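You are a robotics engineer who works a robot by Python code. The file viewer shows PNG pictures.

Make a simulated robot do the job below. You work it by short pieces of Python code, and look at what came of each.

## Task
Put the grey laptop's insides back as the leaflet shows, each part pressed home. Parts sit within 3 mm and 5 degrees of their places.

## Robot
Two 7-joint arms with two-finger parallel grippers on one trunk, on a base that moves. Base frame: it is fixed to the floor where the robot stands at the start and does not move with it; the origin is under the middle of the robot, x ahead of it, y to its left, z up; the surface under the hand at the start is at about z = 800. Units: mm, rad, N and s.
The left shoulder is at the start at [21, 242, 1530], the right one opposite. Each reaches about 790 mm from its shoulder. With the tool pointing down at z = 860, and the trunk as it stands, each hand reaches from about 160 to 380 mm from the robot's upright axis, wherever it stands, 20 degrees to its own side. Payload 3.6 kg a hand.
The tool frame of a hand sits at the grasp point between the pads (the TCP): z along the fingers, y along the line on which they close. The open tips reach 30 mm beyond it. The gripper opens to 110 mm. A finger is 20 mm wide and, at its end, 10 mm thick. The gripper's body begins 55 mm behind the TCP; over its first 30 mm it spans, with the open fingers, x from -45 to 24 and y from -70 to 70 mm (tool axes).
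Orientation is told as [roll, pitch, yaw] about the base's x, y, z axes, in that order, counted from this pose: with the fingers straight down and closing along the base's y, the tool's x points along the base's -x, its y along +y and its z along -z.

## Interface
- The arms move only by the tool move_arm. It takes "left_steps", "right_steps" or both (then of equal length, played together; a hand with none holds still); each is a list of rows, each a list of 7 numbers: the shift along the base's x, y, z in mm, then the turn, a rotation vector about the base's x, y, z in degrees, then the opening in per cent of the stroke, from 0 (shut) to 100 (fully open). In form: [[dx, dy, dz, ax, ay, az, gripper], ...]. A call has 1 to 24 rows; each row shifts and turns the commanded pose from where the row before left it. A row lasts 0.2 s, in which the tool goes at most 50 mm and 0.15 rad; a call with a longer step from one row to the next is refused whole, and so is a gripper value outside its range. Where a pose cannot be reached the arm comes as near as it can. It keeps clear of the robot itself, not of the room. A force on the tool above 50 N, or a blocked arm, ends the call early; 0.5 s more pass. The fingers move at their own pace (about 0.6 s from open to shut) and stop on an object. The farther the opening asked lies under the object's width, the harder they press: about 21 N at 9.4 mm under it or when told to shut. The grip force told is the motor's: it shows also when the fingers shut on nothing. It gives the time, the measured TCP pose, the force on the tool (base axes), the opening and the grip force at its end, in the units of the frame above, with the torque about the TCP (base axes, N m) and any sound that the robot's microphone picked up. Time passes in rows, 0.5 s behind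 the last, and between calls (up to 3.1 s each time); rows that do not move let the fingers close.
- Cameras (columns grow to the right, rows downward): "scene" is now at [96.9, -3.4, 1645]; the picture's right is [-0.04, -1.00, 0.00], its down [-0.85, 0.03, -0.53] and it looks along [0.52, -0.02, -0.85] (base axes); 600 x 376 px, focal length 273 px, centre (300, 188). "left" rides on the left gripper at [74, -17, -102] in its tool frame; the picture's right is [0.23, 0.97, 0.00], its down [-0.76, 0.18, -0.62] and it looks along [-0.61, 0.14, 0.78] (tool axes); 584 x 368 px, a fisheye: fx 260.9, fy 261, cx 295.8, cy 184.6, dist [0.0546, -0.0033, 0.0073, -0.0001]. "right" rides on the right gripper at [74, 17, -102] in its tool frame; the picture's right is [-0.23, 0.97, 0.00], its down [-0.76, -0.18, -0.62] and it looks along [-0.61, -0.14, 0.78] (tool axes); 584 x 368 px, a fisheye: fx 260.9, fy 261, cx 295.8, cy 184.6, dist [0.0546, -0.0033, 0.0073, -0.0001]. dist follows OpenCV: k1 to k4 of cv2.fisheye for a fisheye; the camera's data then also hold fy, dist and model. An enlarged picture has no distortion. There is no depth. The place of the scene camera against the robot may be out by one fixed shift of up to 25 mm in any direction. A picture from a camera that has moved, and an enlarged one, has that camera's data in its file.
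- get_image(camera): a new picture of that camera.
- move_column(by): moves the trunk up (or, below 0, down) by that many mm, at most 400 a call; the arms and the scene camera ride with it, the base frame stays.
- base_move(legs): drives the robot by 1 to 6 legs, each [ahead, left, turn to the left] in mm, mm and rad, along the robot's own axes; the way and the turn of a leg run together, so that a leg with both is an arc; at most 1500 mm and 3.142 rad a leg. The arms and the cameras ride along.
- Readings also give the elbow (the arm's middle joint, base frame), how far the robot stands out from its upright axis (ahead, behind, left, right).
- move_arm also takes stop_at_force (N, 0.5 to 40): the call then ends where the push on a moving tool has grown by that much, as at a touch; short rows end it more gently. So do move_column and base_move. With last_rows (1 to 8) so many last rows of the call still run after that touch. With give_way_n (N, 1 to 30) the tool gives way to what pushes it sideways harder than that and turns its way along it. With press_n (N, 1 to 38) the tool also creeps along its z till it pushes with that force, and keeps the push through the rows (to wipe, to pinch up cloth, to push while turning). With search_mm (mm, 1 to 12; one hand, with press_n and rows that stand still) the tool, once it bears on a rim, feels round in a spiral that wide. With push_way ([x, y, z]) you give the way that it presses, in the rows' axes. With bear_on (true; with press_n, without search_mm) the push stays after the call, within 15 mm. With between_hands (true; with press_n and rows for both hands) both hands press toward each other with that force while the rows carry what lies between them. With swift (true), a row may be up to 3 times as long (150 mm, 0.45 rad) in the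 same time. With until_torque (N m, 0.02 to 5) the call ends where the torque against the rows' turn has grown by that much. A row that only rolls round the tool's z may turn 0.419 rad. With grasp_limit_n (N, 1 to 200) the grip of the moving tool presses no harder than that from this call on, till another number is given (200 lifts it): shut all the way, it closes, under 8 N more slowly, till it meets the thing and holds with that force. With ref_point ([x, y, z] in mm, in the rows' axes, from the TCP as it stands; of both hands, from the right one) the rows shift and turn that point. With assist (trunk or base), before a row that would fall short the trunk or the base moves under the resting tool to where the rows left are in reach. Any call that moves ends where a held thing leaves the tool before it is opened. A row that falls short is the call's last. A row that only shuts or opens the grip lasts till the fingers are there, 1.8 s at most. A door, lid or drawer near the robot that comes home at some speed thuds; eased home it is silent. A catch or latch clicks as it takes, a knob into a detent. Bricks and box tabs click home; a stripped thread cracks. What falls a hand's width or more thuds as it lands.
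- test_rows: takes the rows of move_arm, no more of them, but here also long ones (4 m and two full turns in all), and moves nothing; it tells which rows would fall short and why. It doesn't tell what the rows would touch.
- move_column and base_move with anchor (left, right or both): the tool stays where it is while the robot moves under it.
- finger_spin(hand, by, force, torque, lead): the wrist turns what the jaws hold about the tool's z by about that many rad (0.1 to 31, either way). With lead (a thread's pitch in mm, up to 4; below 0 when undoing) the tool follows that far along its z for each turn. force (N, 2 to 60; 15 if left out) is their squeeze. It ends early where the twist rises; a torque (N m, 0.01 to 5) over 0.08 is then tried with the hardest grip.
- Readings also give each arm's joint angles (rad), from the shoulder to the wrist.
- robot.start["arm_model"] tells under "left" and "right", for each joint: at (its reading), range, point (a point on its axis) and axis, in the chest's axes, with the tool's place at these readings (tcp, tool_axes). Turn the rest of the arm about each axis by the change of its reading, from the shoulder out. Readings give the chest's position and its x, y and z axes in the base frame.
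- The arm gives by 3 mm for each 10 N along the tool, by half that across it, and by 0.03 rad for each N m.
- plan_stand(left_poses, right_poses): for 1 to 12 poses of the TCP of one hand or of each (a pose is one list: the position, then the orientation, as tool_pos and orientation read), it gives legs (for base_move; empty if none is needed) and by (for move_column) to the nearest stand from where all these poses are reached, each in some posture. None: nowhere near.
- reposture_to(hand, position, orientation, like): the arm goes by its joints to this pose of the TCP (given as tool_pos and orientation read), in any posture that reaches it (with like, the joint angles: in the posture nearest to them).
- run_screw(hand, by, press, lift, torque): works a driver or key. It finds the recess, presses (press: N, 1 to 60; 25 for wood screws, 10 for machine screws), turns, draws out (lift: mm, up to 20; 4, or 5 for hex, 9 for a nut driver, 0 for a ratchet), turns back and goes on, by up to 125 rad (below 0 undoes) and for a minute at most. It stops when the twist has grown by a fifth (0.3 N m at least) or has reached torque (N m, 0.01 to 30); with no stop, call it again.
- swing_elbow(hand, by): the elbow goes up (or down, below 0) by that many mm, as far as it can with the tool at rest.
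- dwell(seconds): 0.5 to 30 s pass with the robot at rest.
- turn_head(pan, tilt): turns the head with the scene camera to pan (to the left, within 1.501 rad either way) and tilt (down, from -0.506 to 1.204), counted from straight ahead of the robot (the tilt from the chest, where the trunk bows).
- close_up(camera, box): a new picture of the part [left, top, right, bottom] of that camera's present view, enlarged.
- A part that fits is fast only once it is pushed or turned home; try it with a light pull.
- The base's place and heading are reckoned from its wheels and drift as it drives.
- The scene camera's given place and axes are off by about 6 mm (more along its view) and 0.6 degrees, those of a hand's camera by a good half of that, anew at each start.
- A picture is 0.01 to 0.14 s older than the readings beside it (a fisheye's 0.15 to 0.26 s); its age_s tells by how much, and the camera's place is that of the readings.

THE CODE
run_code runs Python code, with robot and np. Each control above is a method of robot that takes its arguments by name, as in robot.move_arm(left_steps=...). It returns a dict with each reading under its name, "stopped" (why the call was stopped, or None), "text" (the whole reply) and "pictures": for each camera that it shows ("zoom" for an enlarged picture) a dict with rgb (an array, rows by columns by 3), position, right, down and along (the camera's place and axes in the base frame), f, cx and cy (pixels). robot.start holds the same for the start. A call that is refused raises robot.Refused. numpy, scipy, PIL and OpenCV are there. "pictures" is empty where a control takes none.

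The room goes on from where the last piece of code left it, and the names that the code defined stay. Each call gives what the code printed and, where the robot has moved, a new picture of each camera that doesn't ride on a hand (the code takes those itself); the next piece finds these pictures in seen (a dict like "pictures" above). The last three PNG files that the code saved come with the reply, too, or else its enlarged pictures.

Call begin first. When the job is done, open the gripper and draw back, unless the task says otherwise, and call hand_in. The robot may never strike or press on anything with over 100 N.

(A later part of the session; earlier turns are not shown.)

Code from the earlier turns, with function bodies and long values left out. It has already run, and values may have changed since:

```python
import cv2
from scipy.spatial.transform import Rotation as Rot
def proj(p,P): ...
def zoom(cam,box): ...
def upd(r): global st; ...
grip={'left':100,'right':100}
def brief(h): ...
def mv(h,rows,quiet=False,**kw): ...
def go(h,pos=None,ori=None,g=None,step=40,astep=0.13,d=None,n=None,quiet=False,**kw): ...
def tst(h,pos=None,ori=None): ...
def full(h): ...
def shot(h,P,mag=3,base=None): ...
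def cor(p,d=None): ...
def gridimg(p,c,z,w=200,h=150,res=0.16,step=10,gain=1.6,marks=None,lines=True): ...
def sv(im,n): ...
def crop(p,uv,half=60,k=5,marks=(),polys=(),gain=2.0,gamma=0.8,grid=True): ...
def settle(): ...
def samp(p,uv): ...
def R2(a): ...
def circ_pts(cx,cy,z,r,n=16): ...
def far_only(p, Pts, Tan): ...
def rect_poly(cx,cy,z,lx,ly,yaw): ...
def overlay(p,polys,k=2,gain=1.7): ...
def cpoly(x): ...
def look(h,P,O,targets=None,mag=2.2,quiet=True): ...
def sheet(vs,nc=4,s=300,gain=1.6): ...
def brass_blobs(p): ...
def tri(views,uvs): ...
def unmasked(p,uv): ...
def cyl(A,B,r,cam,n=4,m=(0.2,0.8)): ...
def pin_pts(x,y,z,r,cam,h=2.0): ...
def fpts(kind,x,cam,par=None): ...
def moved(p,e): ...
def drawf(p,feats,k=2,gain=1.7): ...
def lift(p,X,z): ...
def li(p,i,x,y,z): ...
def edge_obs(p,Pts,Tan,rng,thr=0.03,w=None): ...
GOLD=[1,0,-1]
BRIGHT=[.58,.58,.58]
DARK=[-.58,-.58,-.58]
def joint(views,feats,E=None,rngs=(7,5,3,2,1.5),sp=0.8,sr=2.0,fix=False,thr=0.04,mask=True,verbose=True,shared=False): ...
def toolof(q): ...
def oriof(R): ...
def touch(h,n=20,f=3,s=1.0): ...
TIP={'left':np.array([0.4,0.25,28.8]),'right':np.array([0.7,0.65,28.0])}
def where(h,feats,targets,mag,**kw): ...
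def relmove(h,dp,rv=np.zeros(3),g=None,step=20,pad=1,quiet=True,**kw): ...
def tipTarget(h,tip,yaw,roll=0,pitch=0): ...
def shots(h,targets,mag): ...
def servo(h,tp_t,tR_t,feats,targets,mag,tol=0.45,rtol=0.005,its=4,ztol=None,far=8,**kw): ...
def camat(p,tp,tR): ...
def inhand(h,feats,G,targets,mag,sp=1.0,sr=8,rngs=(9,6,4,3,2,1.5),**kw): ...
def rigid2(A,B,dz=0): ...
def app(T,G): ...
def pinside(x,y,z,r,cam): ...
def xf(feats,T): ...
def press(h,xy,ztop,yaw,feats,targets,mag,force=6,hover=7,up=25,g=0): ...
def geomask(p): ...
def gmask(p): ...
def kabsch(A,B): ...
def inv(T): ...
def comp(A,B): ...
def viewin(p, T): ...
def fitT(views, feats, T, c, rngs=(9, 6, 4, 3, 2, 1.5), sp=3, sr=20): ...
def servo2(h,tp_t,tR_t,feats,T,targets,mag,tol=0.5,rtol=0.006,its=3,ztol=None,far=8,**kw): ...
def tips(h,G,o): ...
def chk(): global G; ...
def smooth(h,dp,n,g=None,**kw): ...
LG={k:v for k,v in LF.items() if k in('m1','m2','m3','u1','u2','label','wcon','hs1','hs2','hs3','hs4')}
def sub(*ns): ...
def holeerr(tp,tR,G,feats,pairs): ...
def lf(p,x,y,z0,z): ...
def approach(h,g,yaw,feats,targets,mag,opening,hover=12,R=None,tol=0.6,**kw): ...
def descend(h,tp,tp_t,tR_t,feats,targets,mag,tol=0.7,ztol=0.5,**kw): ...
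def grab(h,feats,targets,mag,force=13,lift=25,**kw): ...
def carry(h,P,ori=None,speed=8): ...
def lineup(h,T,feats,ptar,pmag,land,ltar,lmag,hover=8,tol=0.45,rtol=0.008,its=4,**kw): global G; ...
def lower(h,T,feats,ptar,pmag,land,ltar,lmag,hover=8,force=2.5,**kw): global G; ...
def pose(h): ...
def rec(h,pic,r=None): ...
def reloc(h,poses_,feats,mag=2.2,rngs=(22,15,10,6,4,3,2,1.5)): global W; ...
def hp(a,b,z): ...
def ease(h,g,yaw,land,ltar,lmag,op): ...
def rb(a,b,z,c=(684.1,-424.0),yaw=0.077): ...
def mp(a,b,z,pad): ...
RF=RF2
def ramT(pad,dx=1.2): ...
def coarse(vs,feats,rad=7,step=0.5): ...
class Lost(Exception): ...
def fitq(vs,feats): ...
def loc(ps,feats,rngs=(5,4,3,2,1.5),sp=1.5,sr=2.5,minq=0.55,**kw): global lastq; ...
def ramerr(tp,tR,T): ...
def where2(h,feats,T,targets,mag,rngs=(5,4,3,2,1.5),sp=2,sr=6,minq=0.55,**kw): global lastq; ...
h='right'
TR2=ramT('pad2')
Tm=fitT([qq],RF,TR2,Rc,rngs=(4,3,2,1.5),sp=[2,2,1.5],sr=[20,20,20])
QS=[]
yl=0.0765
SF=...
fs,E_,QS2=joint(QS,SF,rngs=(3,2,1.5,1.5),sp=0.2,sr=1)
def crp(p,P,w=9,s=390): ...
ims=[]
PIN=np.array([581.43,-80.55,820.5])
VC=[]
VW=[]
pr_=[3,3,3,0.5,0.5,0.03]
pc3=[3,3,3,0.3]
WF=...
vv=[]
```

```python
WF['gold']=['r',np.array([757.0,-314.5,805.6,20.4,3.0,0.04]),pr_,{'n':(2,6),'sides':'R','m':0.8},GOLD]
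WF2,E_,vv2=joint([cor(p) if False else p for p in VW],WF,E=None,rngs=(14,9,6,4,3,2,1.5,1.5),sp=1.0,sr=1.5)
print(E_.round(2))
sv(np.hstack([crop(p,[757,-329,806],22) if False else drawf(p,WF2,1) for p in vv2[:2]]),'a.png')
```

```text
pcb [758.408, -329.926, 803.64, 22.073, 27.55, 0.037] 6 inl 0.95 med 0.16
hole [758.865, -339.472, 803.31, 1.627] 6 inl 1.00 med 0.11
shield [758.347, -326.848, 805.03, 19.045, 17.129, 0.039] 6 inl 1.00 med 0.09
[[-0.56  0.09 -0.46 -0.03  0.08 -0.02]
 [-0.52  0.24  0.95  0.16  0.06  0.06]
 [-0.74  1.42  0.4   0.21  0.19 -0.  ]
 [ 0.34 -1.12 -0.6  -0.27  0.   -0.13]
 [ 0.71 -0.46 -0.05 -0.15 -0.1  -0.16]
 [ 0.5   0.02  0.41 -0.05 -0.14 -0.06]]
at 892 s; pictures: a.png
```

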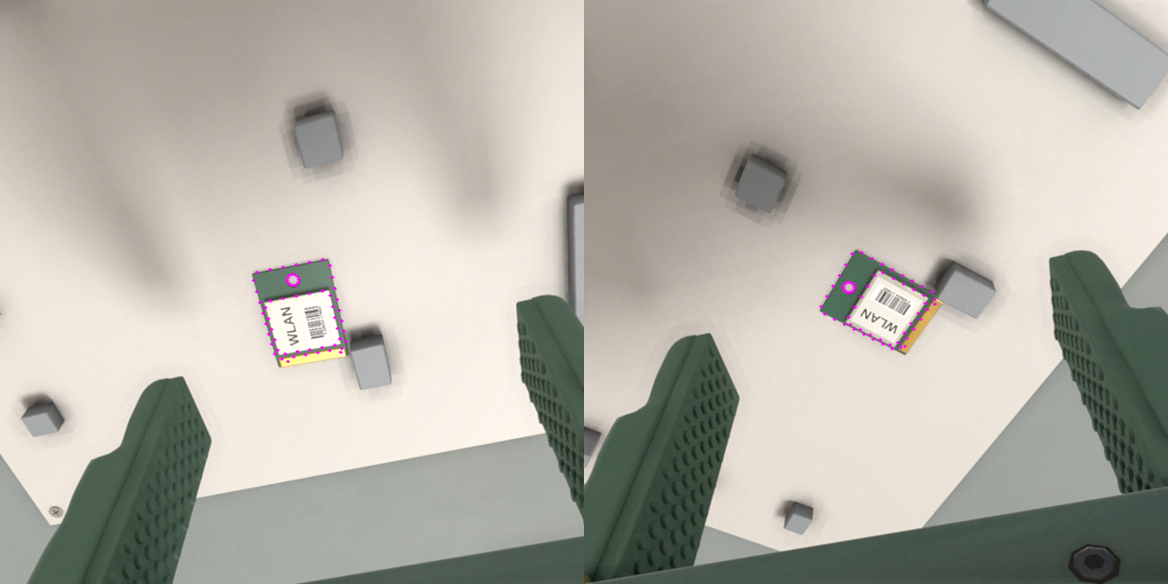

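```python
WF={k:WF2[k] for k in ('pcb','hole','shield')}
yW=0.038; Wc=np.r_[WF['pcb'][1][:2]+R2(yW)@[0,1.25],803.6]; WH=WF['hole'][1][:3].copy(); print(Wc,WH)
vc=[moved(p,E_[i]) for i,p in enumerate(VC)]
sv(np.hstack([gridimg(p,[748,-433],806,30,30,0.075,5,lines=True) for p in vc[-3:]]),'a.png')
CF={'rim':['c',np.array([748,-433,806,10.0]),[3,3,3,0.1],{'n':12},None],
    'pa':['r',np.array([748,-433,806,7,1.0,0.26]),[3,3,3,0.3,0.2,0.05],{'n':(4,1),'sides':'LR','m':0.8},DARK],
    'pb':['r',np.array([748,-433,806,1.0,7,0.26]),[3,3,3,0.2,0.3,0.05],{'n':(1,4),'sides':'FB','m':0.8},DARK]}
for P_,y_ in [([758,-331,832],1.609),([748,-433,832],0.26),([748,-433,832],1.83),([608,-67,847],0.08),([581,-72,847],1.647)]:
    print(P_,y_,tst(h,P_,[0,0,y_]))
```

```text
[ 758.36 -328.68  803.6 ] [ 758.86 -339.47  803.31]
[758, -331, 832] 1.609 every row is in reach
[748, -433, 832] 0.26 every row is in reach
[748, -433, 832] 1.83 every row is in reach
[608, -67, 847] 0.08 right hand would fall short: row 7, 8 (row 7: joint 2, 3 at its end (1 is at the shoulder); short by 28.0 mm and 0.122 rad; another posture of the arm reaches the last pose; with assist the robot looks for a place from which the rows are in reach)
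[581, -72, 847] 1.647 every row is in reach
at 892 s; pictures: scene, a.png
```

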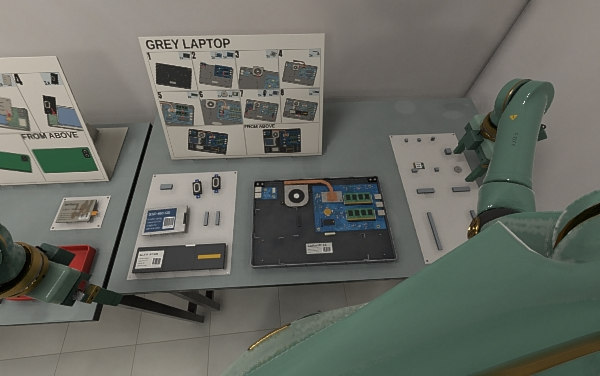

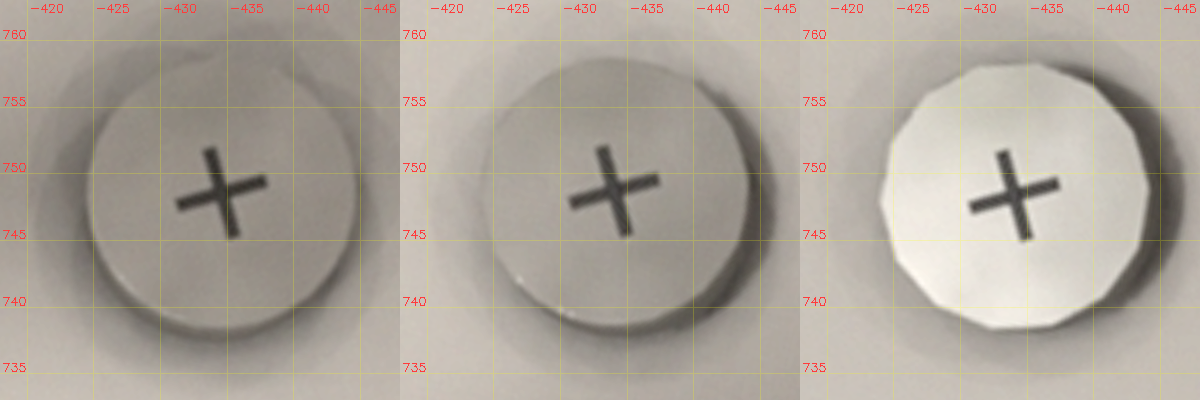

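```python
gW=np.r_[Wc[:2]+R2(yW)@[0,-3.0],Wc[2]+1.5]
(tp,tR,q),tp_t,tR_t=approach(h,gW,yW+np.pi/2,WF,[Wc],3.0,29,hover=12)
tp,tR,q=descend(h,tp,tp_t,tR_t,WF,[Wc],3.0,tol=0.6,ztol=0.8)
print(tp+tR@TIP[h],gW,oriof(tR),brief(h))
sv(drawf(q[0],WF,2),'a.png')
```

```text
every row is in reach
   fit: pcb:28/28 hole:12/12 shield:20/20 E [-0.27 -0.62  0.64 -0.24 -0.23  0.24] sd [0.11 0.17 0.33 2.4  2.45 2.04]
   coarse [0.5 1. ] inliers 60 60
   err [ 2.3  -1.2   1.97] [ 3.4 -2.   0.3]
   err [ 0.92  0.19 -0.05] [ 3.6 -1.6  0.2]
   err [-0.41  0.3   0.32] [-5.2 -3.4 -0.9]
   fit: pcb:28/28 hole:12/12 shield:20/20 E [ 0.22  0.9  -1.54 -0.5  -0.25  0.43] sd [0.08 0.17 0.31 2.37 2.44 2.02]
   coarse [ 0. -1.] inliers 60 60
   err [0.35 0.4  0.  ] [-4.9 -2.1  0.8]
[ 758.06 -331.93  805.1 ] [ 758.47 -331.67  805.1 ] [ 0.   -0.01  1.61] right pos [757.9, -333.7, 833.5] ori [0.002, -0.008, 1.605] F [-0.8, -0.6, -1.6] T [-0.04, 0.0, 0.01] open 29.3 gf 0.0 elbow [480.3, -252.7, 1024.2]
at 900 s; pictures: scene, a.png
```

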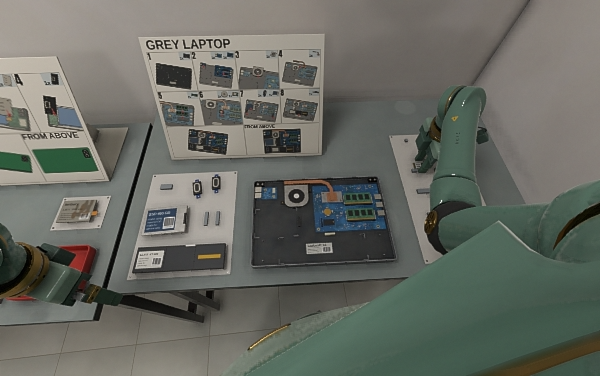

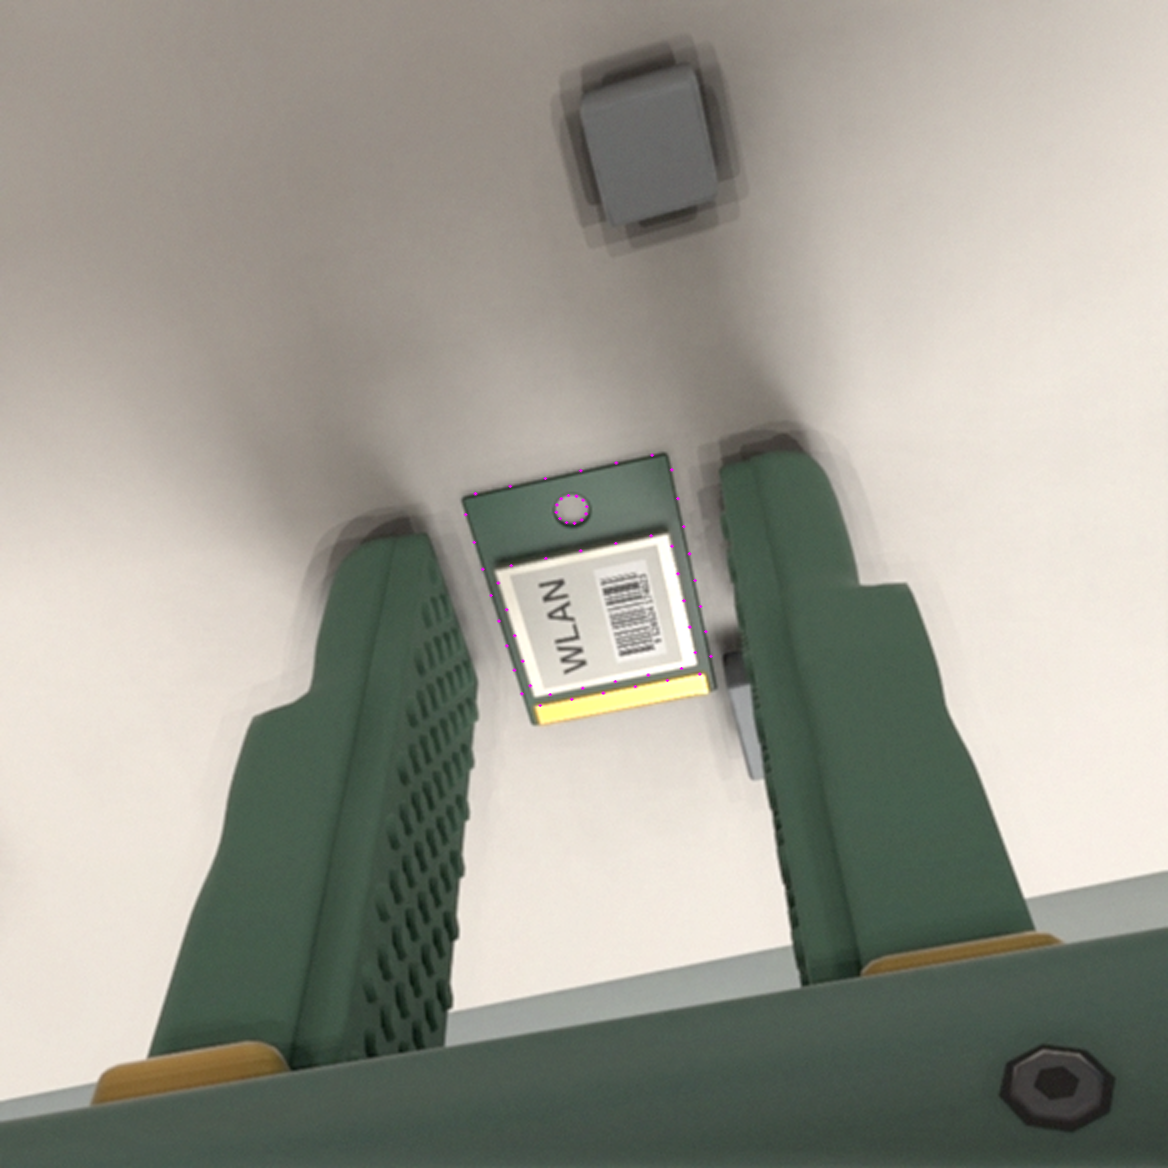

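```python
relmove(h,[0.2,0,0],np.array([-0.004,-0.002,0]))
r=touch(h,14,2.0,0.4)
tp,tR,q=where(h,WF,[Wc],3.0)
print(tp+tR@TIP[h],tips(h,(tp,tR),29),oriof(tR)*1000)
r=robot.dwell(seconds=1.0); upd(r); print(brief(h))
sv(drawf(q[0],WF,2),'a.png')
```

```text
>> stopped in row 9 (right hand): the force on the tool changed by as much as was asked; the commanded pose now lies on the row's line, as far along as the tool got
right pos [758.3, -333.6, 831.9] ori [0.001, 0.001, 1.603] F [-0.1, 1.1, 1.1] T [-0.01, 0.01, 0.01] open 29.2 gf 0.1 elbow [479.7, -248.2, 1020.9]
   fit: pcb:28/28 hole:12/12 shield:20/20 E [ 0.27  0.42 -0.91 -0.51 -0.23 -0.14] sd [0.08 0.16 0.3  2.37 2.44 2.01]
   coarse [-1.  -0.5] inliers 60 60
[ 758.69 -332.03  803.57] [803.5  803.55 803.59 803.63] [   2.83    2.29 1609.29]
right pos [758.3, -333.6, 831.9] ori [0.001, 0.001, 1.603] F [-0.2, -0.6, 0.3] T [0.0, -0.01, 0.01] open 29.2 gf 0.0 elbow [479.7, -248.2, 1020.9]
at 905 s; pictures: scene, a.png
```

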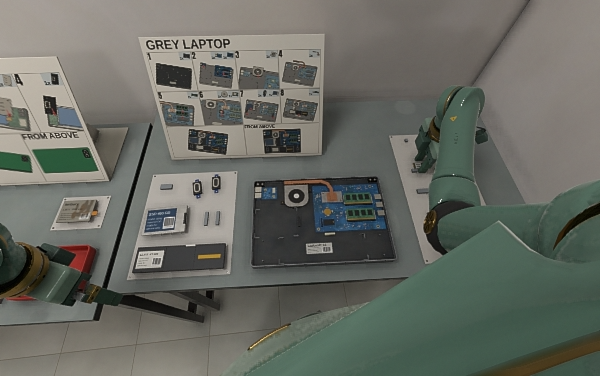

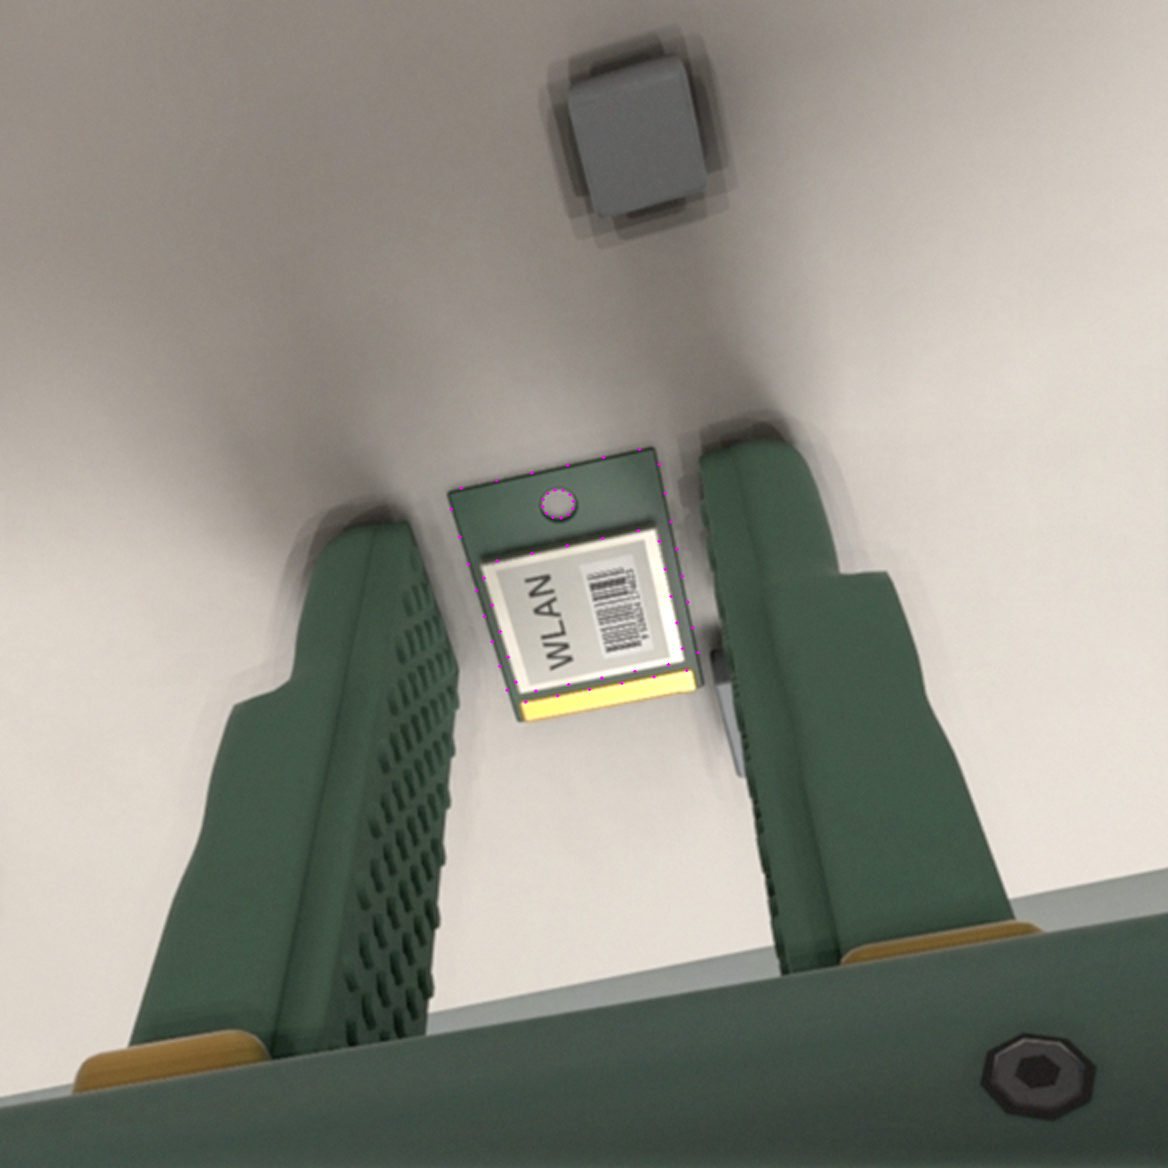

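```python
r=mv(h,[[0,0,0,0,0,0,grip[h]]]*10,press_n=3,bear_on=True)
tp,tR,q=where(h,WF,[Wc],3.0)
print(tp+tR@TIP[h],tips(h,(tp,tR),29),oriof(tR)*1000)
r=robot.dwell(seconds=1.0); upd(r); print(brief(h))
z=shot(h,Wc,5); sv(cv2.resize(z['rgb'],None,fx=2,fy=2,interpolation=cv2.INTER_CUBIC),'a.png')
```

```text
right pos [758.1, -333.6, 831.8] ori [-0.001, 0.001, 1.604] F [-0.1, -1.4, 2.3] T [0.0, -0.06, -0.02] open 29.1 gf 0.4 elbow [479.0, -252.3, 1022.5]
   fit: pcb:28/28 hole:12/12 shield:20/20 E [ 0.18 -0.02  0.11 -0.21 -0.17  0.06] sd [0.08 0.16 0.3  2.37 2.44 2.01]
   coarse [ 0.  -0.5] inliers 60 60
[ 758.53 -332.04  803.49] [803.46 803.54 803.43 803.52] [  -0.85    4.15 1608.94]
right pos [758.1, -333.6, 831.8] ori [-0.001, 0.001, 1.604] F [1.0, -0.2, 2.8] T [0.02, -0.04, 0.0] open 29.1 gf 0.5 elbow [479.0, -252.3, 1022.5]
at 908 s; pictures: scene, a.png
```

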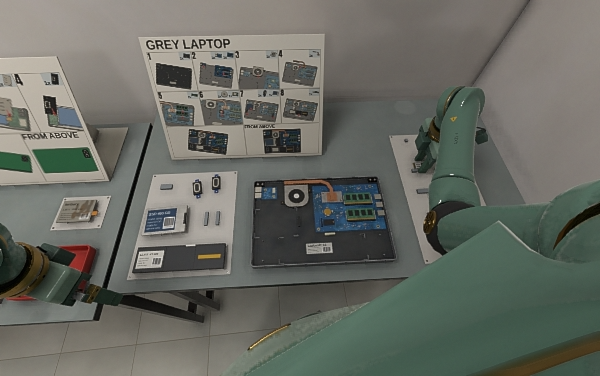

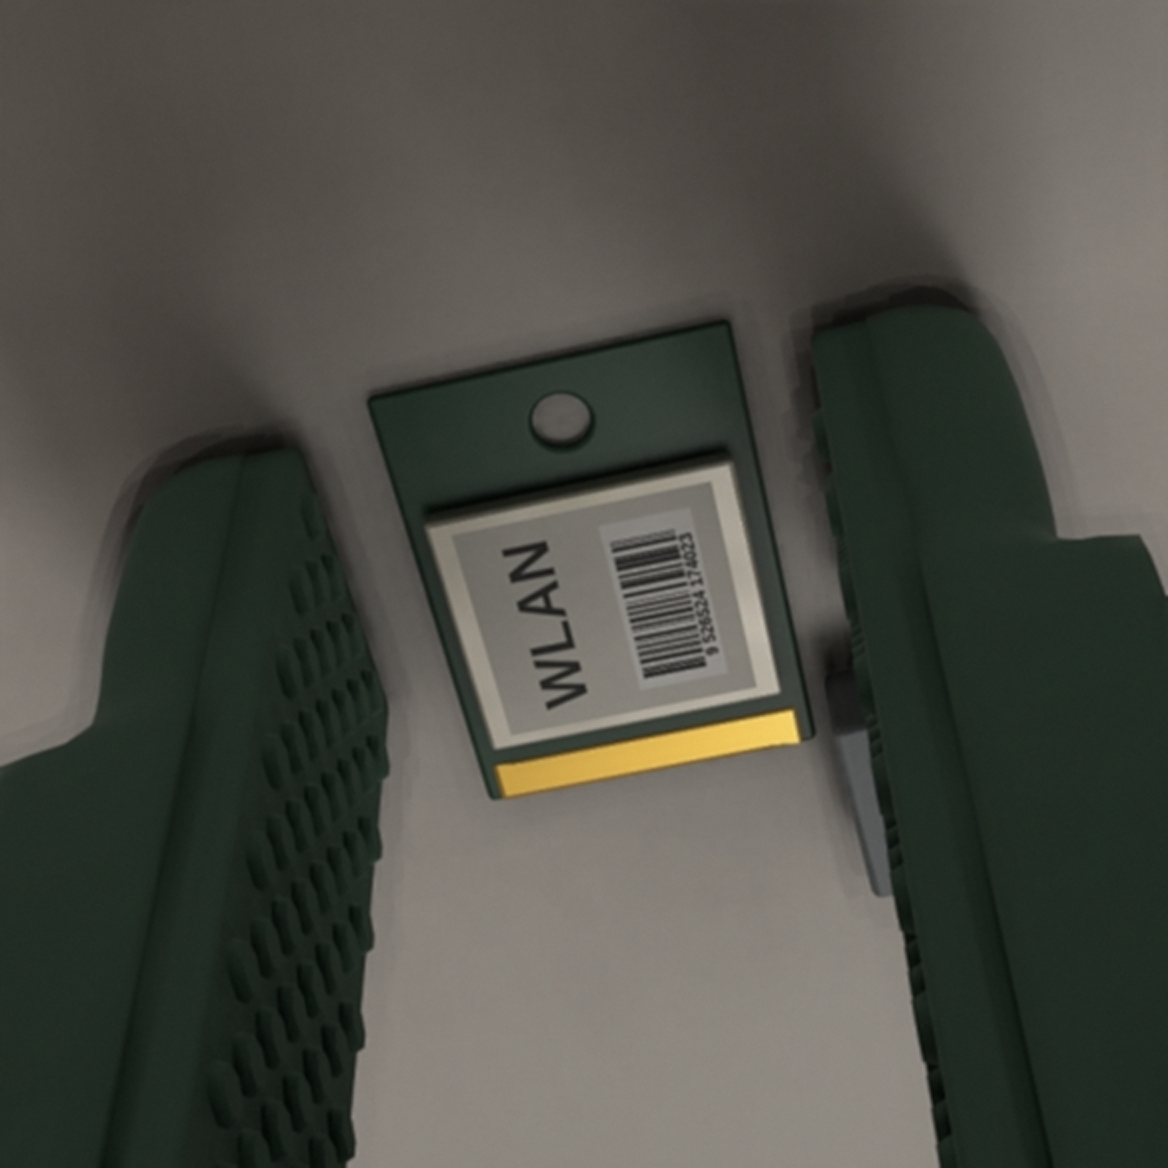

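```python
r=mv(h,[[0,0,0,0,0,0,0]]*12,grasp_limit_n=6)
tp,tR,q=where(h,WF,[Wc],3.0,sr=8); G0=(tp,tR); print(tp+tR@TIP[h],oriof(tR)*1000)
z=shot(h,Wc,5); sv(cv2.resize(z['rgb'],None,fx=2,fy=2,interpolation=cv2.INTER_CUBIC),'a.png')
```

```text
right pos [758.3, -333.6, 832.4] ori [-0.001, -0.001, 1.604] F [-1.0, -0.8, 3.1] T [0.01, -0.02, 0.01] open 21.7 gf 6.3 elbow [479.4, -248.3, 1022.3]
   fit: pcb:11/11 hole:12/12 shield:13/13 E [ 0.37  0.91 -1.49 -2.62  0.57 -3.59] sd [0.21 0.23 0.62 7.17 7.08 4.51]
   coarse [ 0.  -1.5] inliers 36 36
[ 758.43 -331.94  803.73] [   0.2     3.25 1605.51]
at 912 s; pictures: scene, a.png
```

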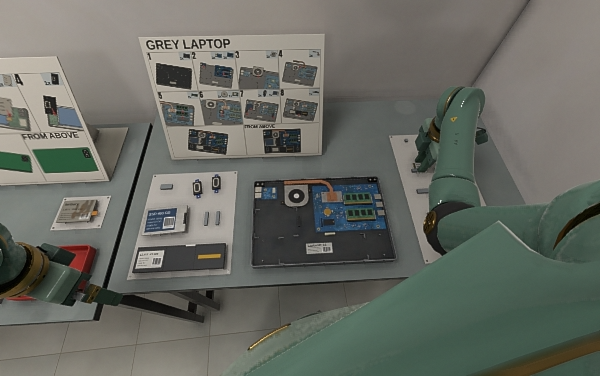

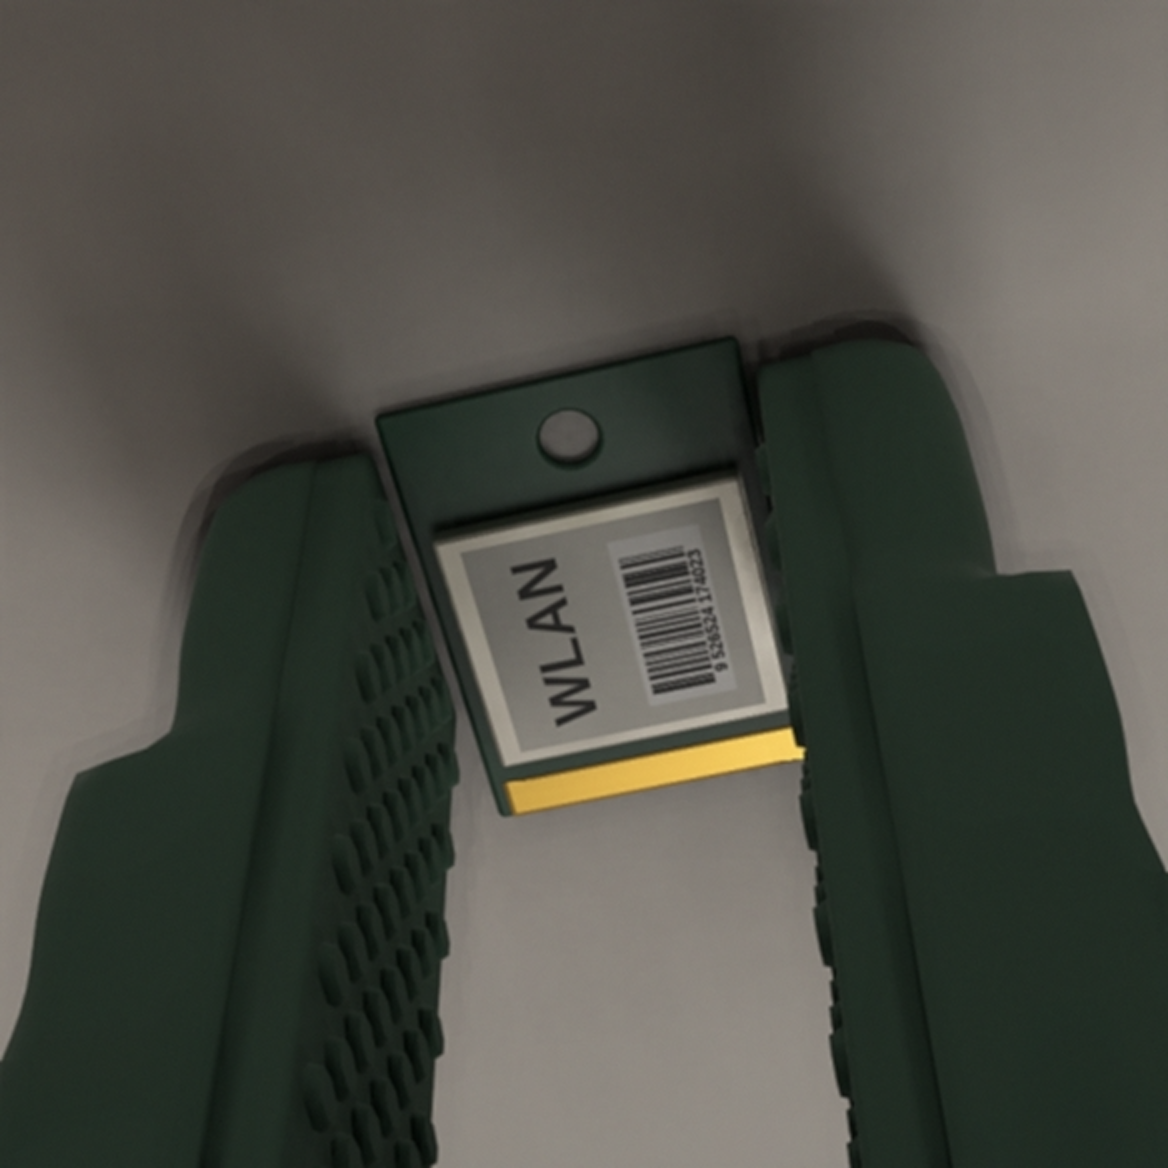

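```python
relmove(h,[0,0,4.5],step=0.5,pad=2)
G1,q=inhand(h,WF,G0,[Wc],3.0); print(G1[0]-G0[0],(oriof(G1[1])-oriof(G0[1]))*1000,brief(h))
upd(robot.dwell(seconds=4))
G2,q=inhand(h,WF,G1,[Wc],3.0); print(G2[0]-G0[0],(oriof(G2[1])-oriof(G0[1]))*1000,brief(h))
z=shot(h,Wc+[0,0,4],5); sv(cv2.resize(z['rgb'],None,fx=2,fy=2,interpolation=cv2.INTER_CUBIC),'a.png')
```

```text
fit: pcb:6/6 shield:14/14 E [-0.01 -0.16  0.18  0.81  0.42 -0.06] sd [0.26 0.35 0.69 6.79 7.16 5.87]
[-0.01 -0.16  0.18] [ 0.39 -0.83 -0.06] right pos [756.6, -332.1, 834.1] ori [-0.001, -0.001, 1.604] F [0.3, -0.7, 0.5] T [-0.02, 0.02, -0.02] open 21.7 gf 5.9 elbow [479.4, -248.3, 1022.3]
   fit: pcb:6/6 shield:14/14 E [-0.   -0.06  0.09  0.06  0.41  0.06] sd [0.26 0.35 0.69 6.79 7.15 5.86]
[-0.01 -0.22  0.26] [ 0.8 -0.9  0. ] right pos [756.6, -332.1, 834.1] ori [-0.001, -0.001, 1.604] F [-0.3, -0.3, -0.6] T [0.0, 0.0, 0.05] open 21.7 gf 6.1 elbow [479.4, -248.3, 1022.3]
at 920 s; pictures: scene, a.png
```

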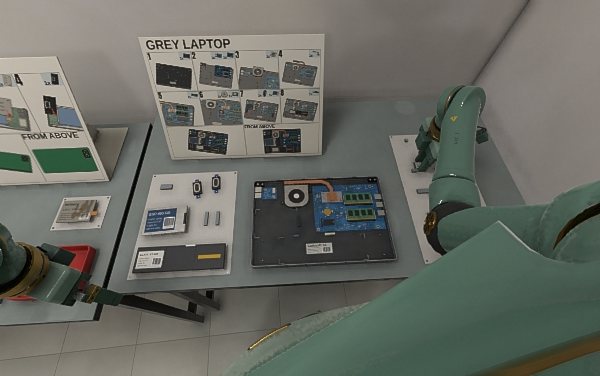

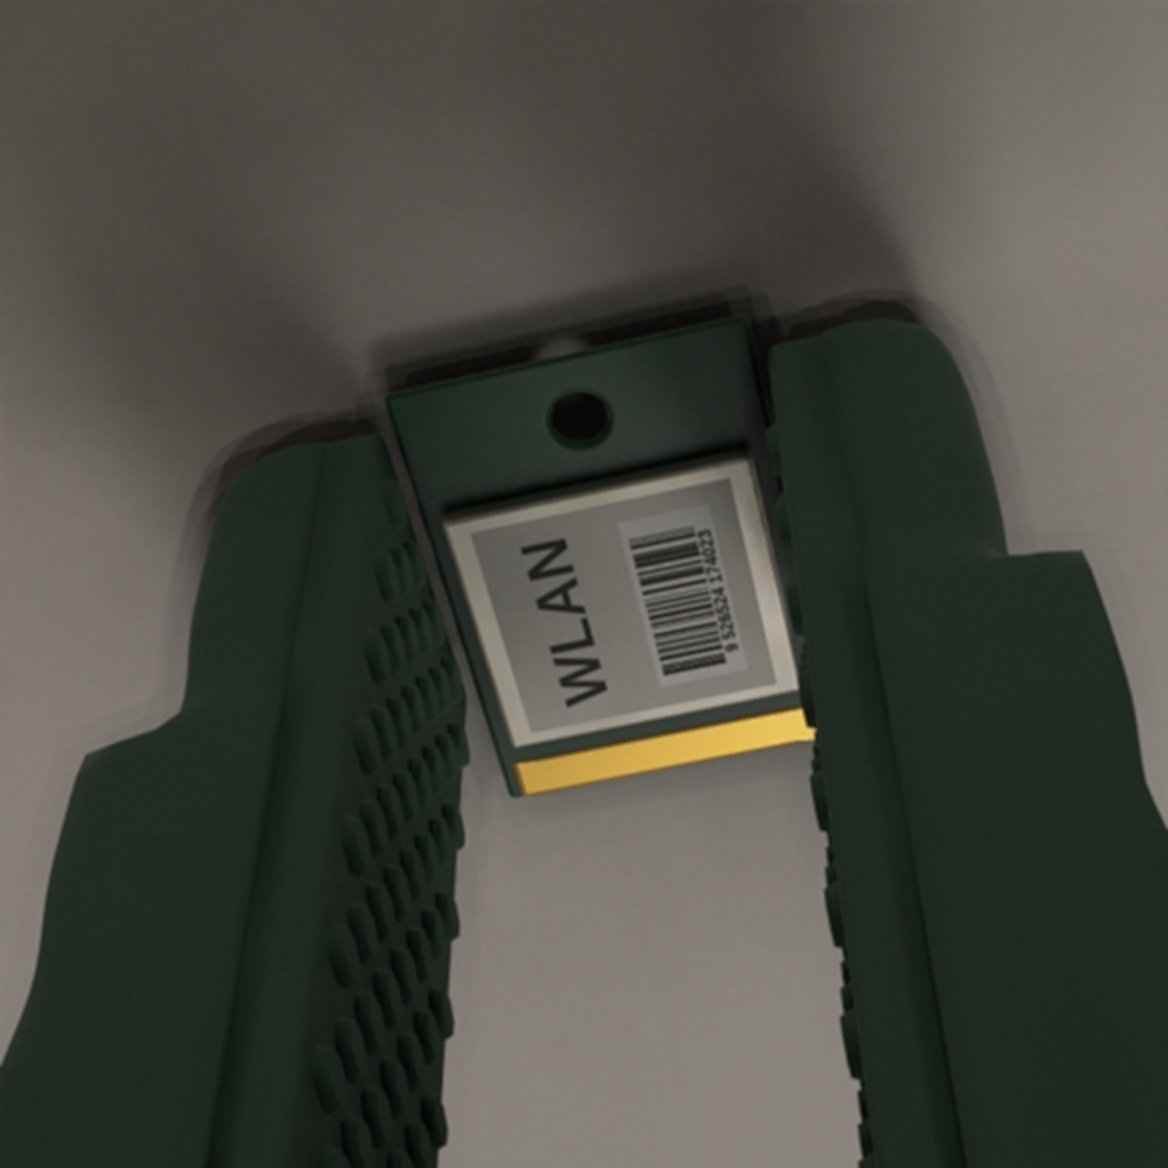

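```python
f=full(h); u,v=proj(camat(f,*G0),Wc)[0]; BOX=[u-584/12,v-368/12,u+584/12,v+368/12]; print(BOX)
def snapW():
    settle(); z=zoom(h,BOX); return z
def shiftW(a,b):
    A=cv2.cvtColor(a['rgb'],cv2.COLOR_RGB2GRAY).astype(np.float32);B=cv2.cvtColor(b['rgb'],cv2.COLOR_RGB2GRAY).astype(np.float32)
    Hh,Ww=A.shape; m=np.zeros(A.shape,np.uint8); m[Hh//2-45:Hh//2+60,Ww//2-45:Ww//2+55]=1
    M=np.eye(2,3,dtype=np.float32); cc_,M=cv2.findTransformECC(A,B,M,cv2.MOTION_TRANSLATION,(3,100,1e-5),m,3); return np.round(M[:,2]*150/a['f'],3),round(cc_,3)
s0=snapW(); upd(robot.dwell(seconds=5)); s1=snapW(); print(shiftW(s0,s1))
smooth(h,[1,0,8],8,quiet=True); s2=snapW(); print(shiftW(s0,s2),brief(h))
upd(robot.dwell(seconds=5)); s3=snapW(); print(shiftW(s0,s3),brief(h))
sv(np.hstack([s0['rgb'],s3['rgb']]),'a.png')
```

```text
[np.float64(250.54180445955532), np.float64(117.83842104788336), np.float64(347.87513779288867), np.float64(179.1717543812167)]
(array([ 0., -0.], dtype=float32), 1.0)
(array([-0., -0.], dtype=float32), 0.999) right pos [758.9, -334.1, 843.0] ori [-0.001, -0.001, 1.604] F [0.4, 0.1, -0.2] T [0.01, 0.03, -0.03] open 21.7 gf 6.2 elbow [483.3, -250.8, 1021.7]
(array([-0., -0.], dtype=float32), 0.999) right pos [758.9, -334.0, 843.0] ori [-0.001, -0.001, 1.604] F [0.2, 0.4, -0.1] T [0.01, 0.0, 0.01] open 21.7 gf 6.2 elbow [483.3, -250.8, 1021.7]
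at 934 s; pictures: scene, a.png
```

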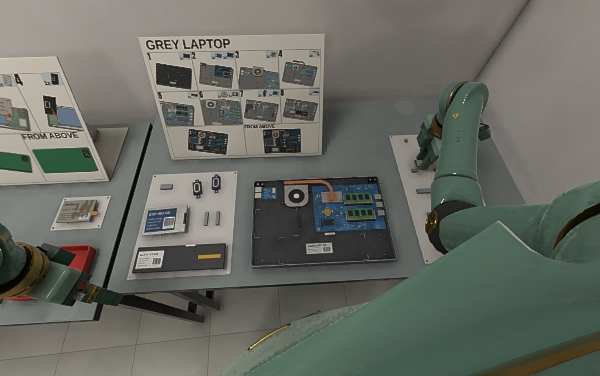

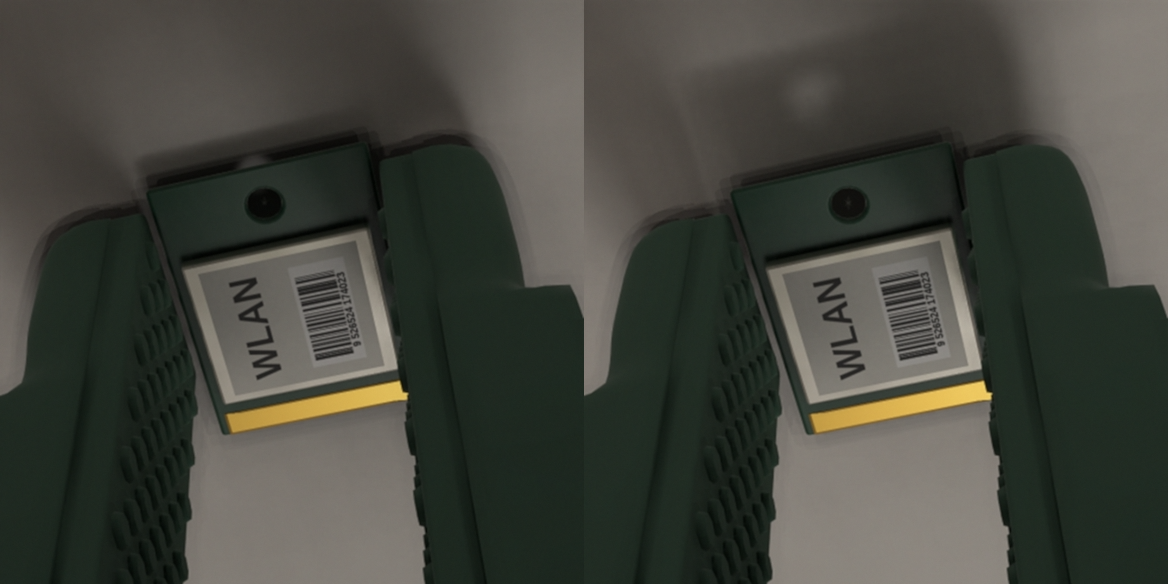

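```python
cam=np.array(camat(f,*G0)['position']); ray_=(Wc-cam); ray_/=-ray_[2]
G=(G0[0]+ray_*0.55,G0[1]); print(G[0]+G[1]@TIP[h])
R_=Rot.from_euler('z',yl-yW).as_matrix(); WH=np.r_[WH[:2],803.6]
TW=(R_,np.r_[PIN[:2],816.5+0.9]-R_@WH); print(TW[0]@Wc+TW[1])
tp_t,tR_t=app(TW,G); print(tp_t,oriof(tR_t))
smooth(h,[0,0,20],10,quiet=True)
print(tst(h,np.r_[tp_t[:2],863],oriof(tR_t)))
ok=carry(h,np.r_[tp_t[:2],863],oriof(tR_t),speed=6)
s4=snapW(); print(shiftW(s0,s4))
LW=sub('coin','label','wcon','h1','h2','h3','bFRx','bFRy','kR1')
for k_,T_ in (('a',TR2),):
    for n_ in ('c0','c1','c2','c3'): LG['R2'+n_]=xf({n_:RF[n_]},Tm)[n_]; LW['R2'+n_]=LG['R2'+n_]
LWt=[[590,-110,816],[545,-70,816]]
tp,tR,q=where(h,LW,LWt,2.6); print(tp-tp_t)
sv(np.hstack([drawf(v,LW,1) for v in q]),'a.png')
```

```text
[ 758.49 -331.62  803.18]
[580.51 -69.78 817.4 ]
[581.35 -71.88 844.97] [0.   0.   1.64]
every row is in reach
right pos [579.2, -71.7, 864.2] ori [-0.002, -0.003, 1.637] F [0.0, 0.8, 0.1] T [0.0, 0.0, 0.02] open 21.7 gf 6.1 elbow [332.6, -215.6, 997.9]
(array([ 0.  , -0.01], dtype=float32), 0.977)
   fit: label:48/48 wcon:23/23 bFRx:3/10 bFRy:5/10 coin:8/10 R2c0:8/21 R2c1:8/18 R2c2:11/14 R2c3:2/9 E [-0.46 -0.12 -0.29 -1.95 -0.83  5.33] sd [0.1  0.08 0.1  1.49 1.81 0.46]
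   coarse [2. 0.] inliers 129 163
[-0.25  1.04 18.54]
at 949 s; pictures: scene, a.png
```

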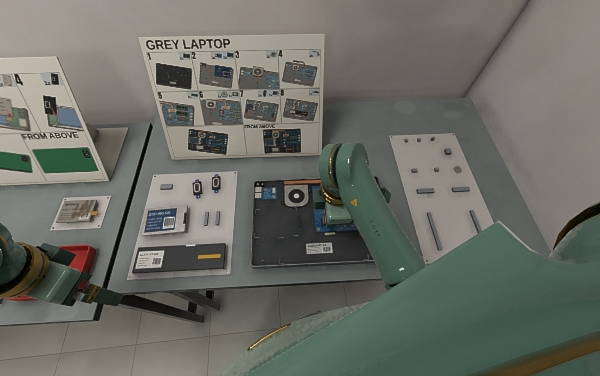

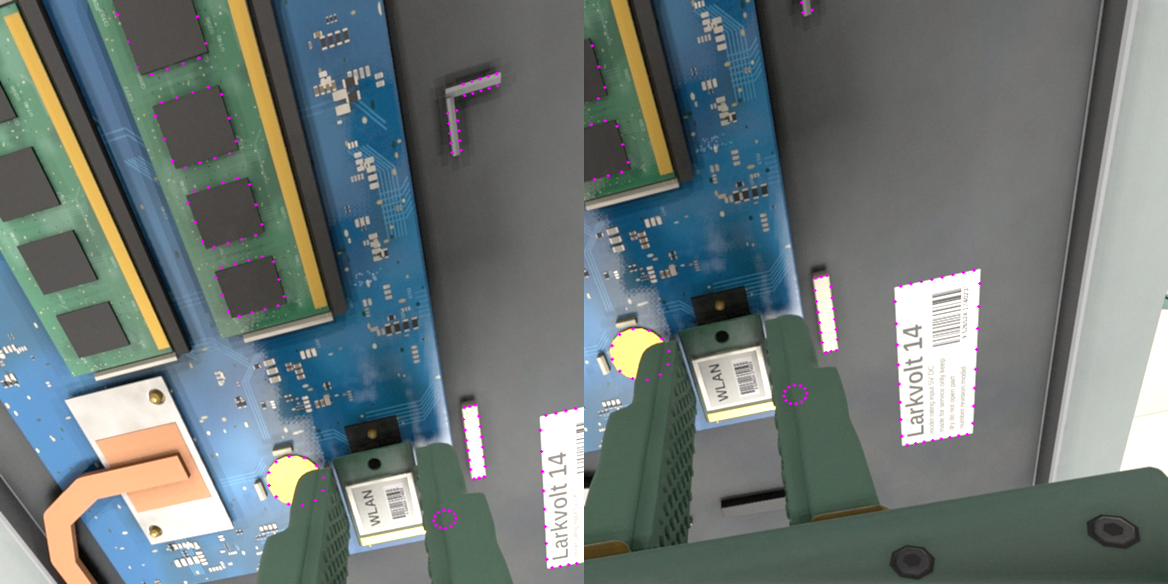

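```python
LW=sub('coin','label','wcon','h2','bFRx','bFRy','kR1','h3'); LWt=[[600,-160,816],[555,-70,816]]
def werr(tp,tR):
    Tn=comp((tR,tp),inv((G[1],G[0]))); return Tn[0]@WH+Tn[1]-(TW[0]@WH+TW[1]),Rot.from_matrix(Tn[0]@TW[0].T).as_rotvec()*1000
def pinpic(tp,tR,name='a.png'):
    f=camat(full(h),tp,tR); z=camat(shot(h,PIN,6,f),tp,tR); Tn=comp((tR,tp),inv((G[1],G[0])))
    Fs={'pin':['c',np.r_[PIN,0.6],None,None],'base':['c',np.r_[PIN[:2],816.5,1.2],None,None],'hole':['c',np.r_[Tn[0]@WH+Tn[1],1.75],None,None],'wpad':LG['wpad']}
    im=drawf(z,Fs,4,1.9); u,v=((proj(z,PIN)[0]+0.5)*4).astype(int); sv(im[max(v-450,0):v+450,max(u-500,0):u+500],name)
relmove(h,tp_t+[0,0,10]-tp,step=2,stop_at_force=2.5)
tp,tR,q=servo(h,tp_t+[0,0,9],tR_t,LW,LWt,2.6,tol=0.4,rtol=0.006,its=3,ztol=1.2)
print(werr(tp,tR)); pinpic(tp,tR)
sv(np.hstack([drawf(v,LW,1) for v in q]),'b.png')
```

```text
fit: wcon:12/12 bFRy:5/10 coin:5/7 label:32/32 E [-0.04  0.41 -0.28 -0.3  -0.72  3.15] sd [0.09 0.12 0.23 1.93 2.05 0.74]
   coarse [2. 0.] inliers 59 59
   err [ 0.01 -0.62  0.26] [-8.4  2.  -1.2]
   err [-0.26 -0.1  -0.5 ] [ 2.3  1.6 -0.9]
(array([0.31, 0.03, 9.52]), array([-2.34, -1.6 ,  0.94]))
at 952 s; pictures: scene, a.png, b.png
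```

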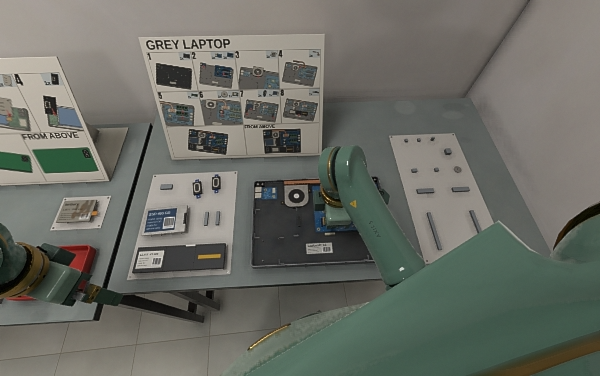

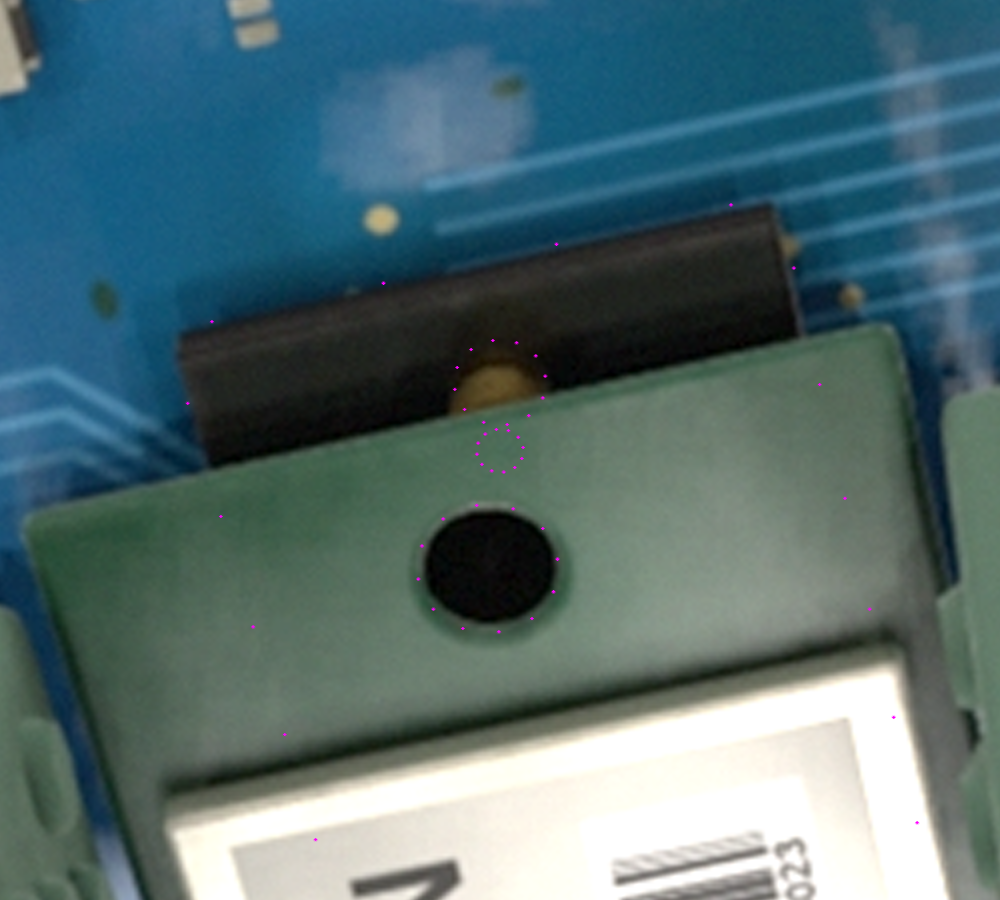

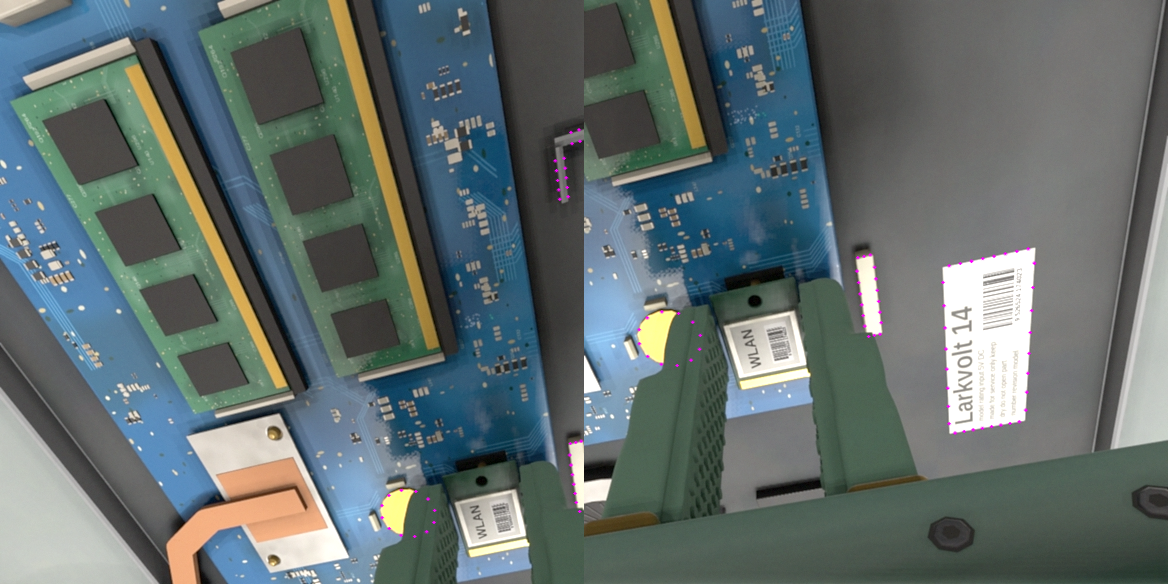

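```python
e,rv=werr(tp,tR)
relmove(h,np.r_[-e[:2]*0.7,5.2-e[2]],step=1,stop_at_force=2)
for k in range(4):
    tp,tR,q=where(h,LW,LWt,2.6,verbose=False); e,rv=werr(tp,tR); print(e.round(2),rv.round(1),tips(h,(tp,tR),22))
    if abs(e[0])<0.35 and abs(e[1])<0.35: break
    relmove(h,np.r_[-e[:2]*0.7,(5-e[2])*0.5],stop_at_force=2)
print(brief(h)); pinpic(tp,tR); print(shiftW(s0,snapW()))
```

```text
[-0.28 -0.41  5.47] [-0.3 -2.2  0.9] [822.43 822.5  822.39 822.46]
[-0.05 -0.2   5.15] [-0.4 -2.4  1. ] [822.11 822.18 822.06 822.14]
right pos [579.6, -74.1, 851.5] ori [-0.002, 0.005, 1.634] F [-0.2, -0.9, 0.5] T [0.0, -0.01, 0.01] open 21.7 gf 6.0 elbow [330.0, -217.5, 1000.0]
(array([ 0., -0.], dtype=float32), 0.969)
at 956 s; pictures: scene, a.png
```

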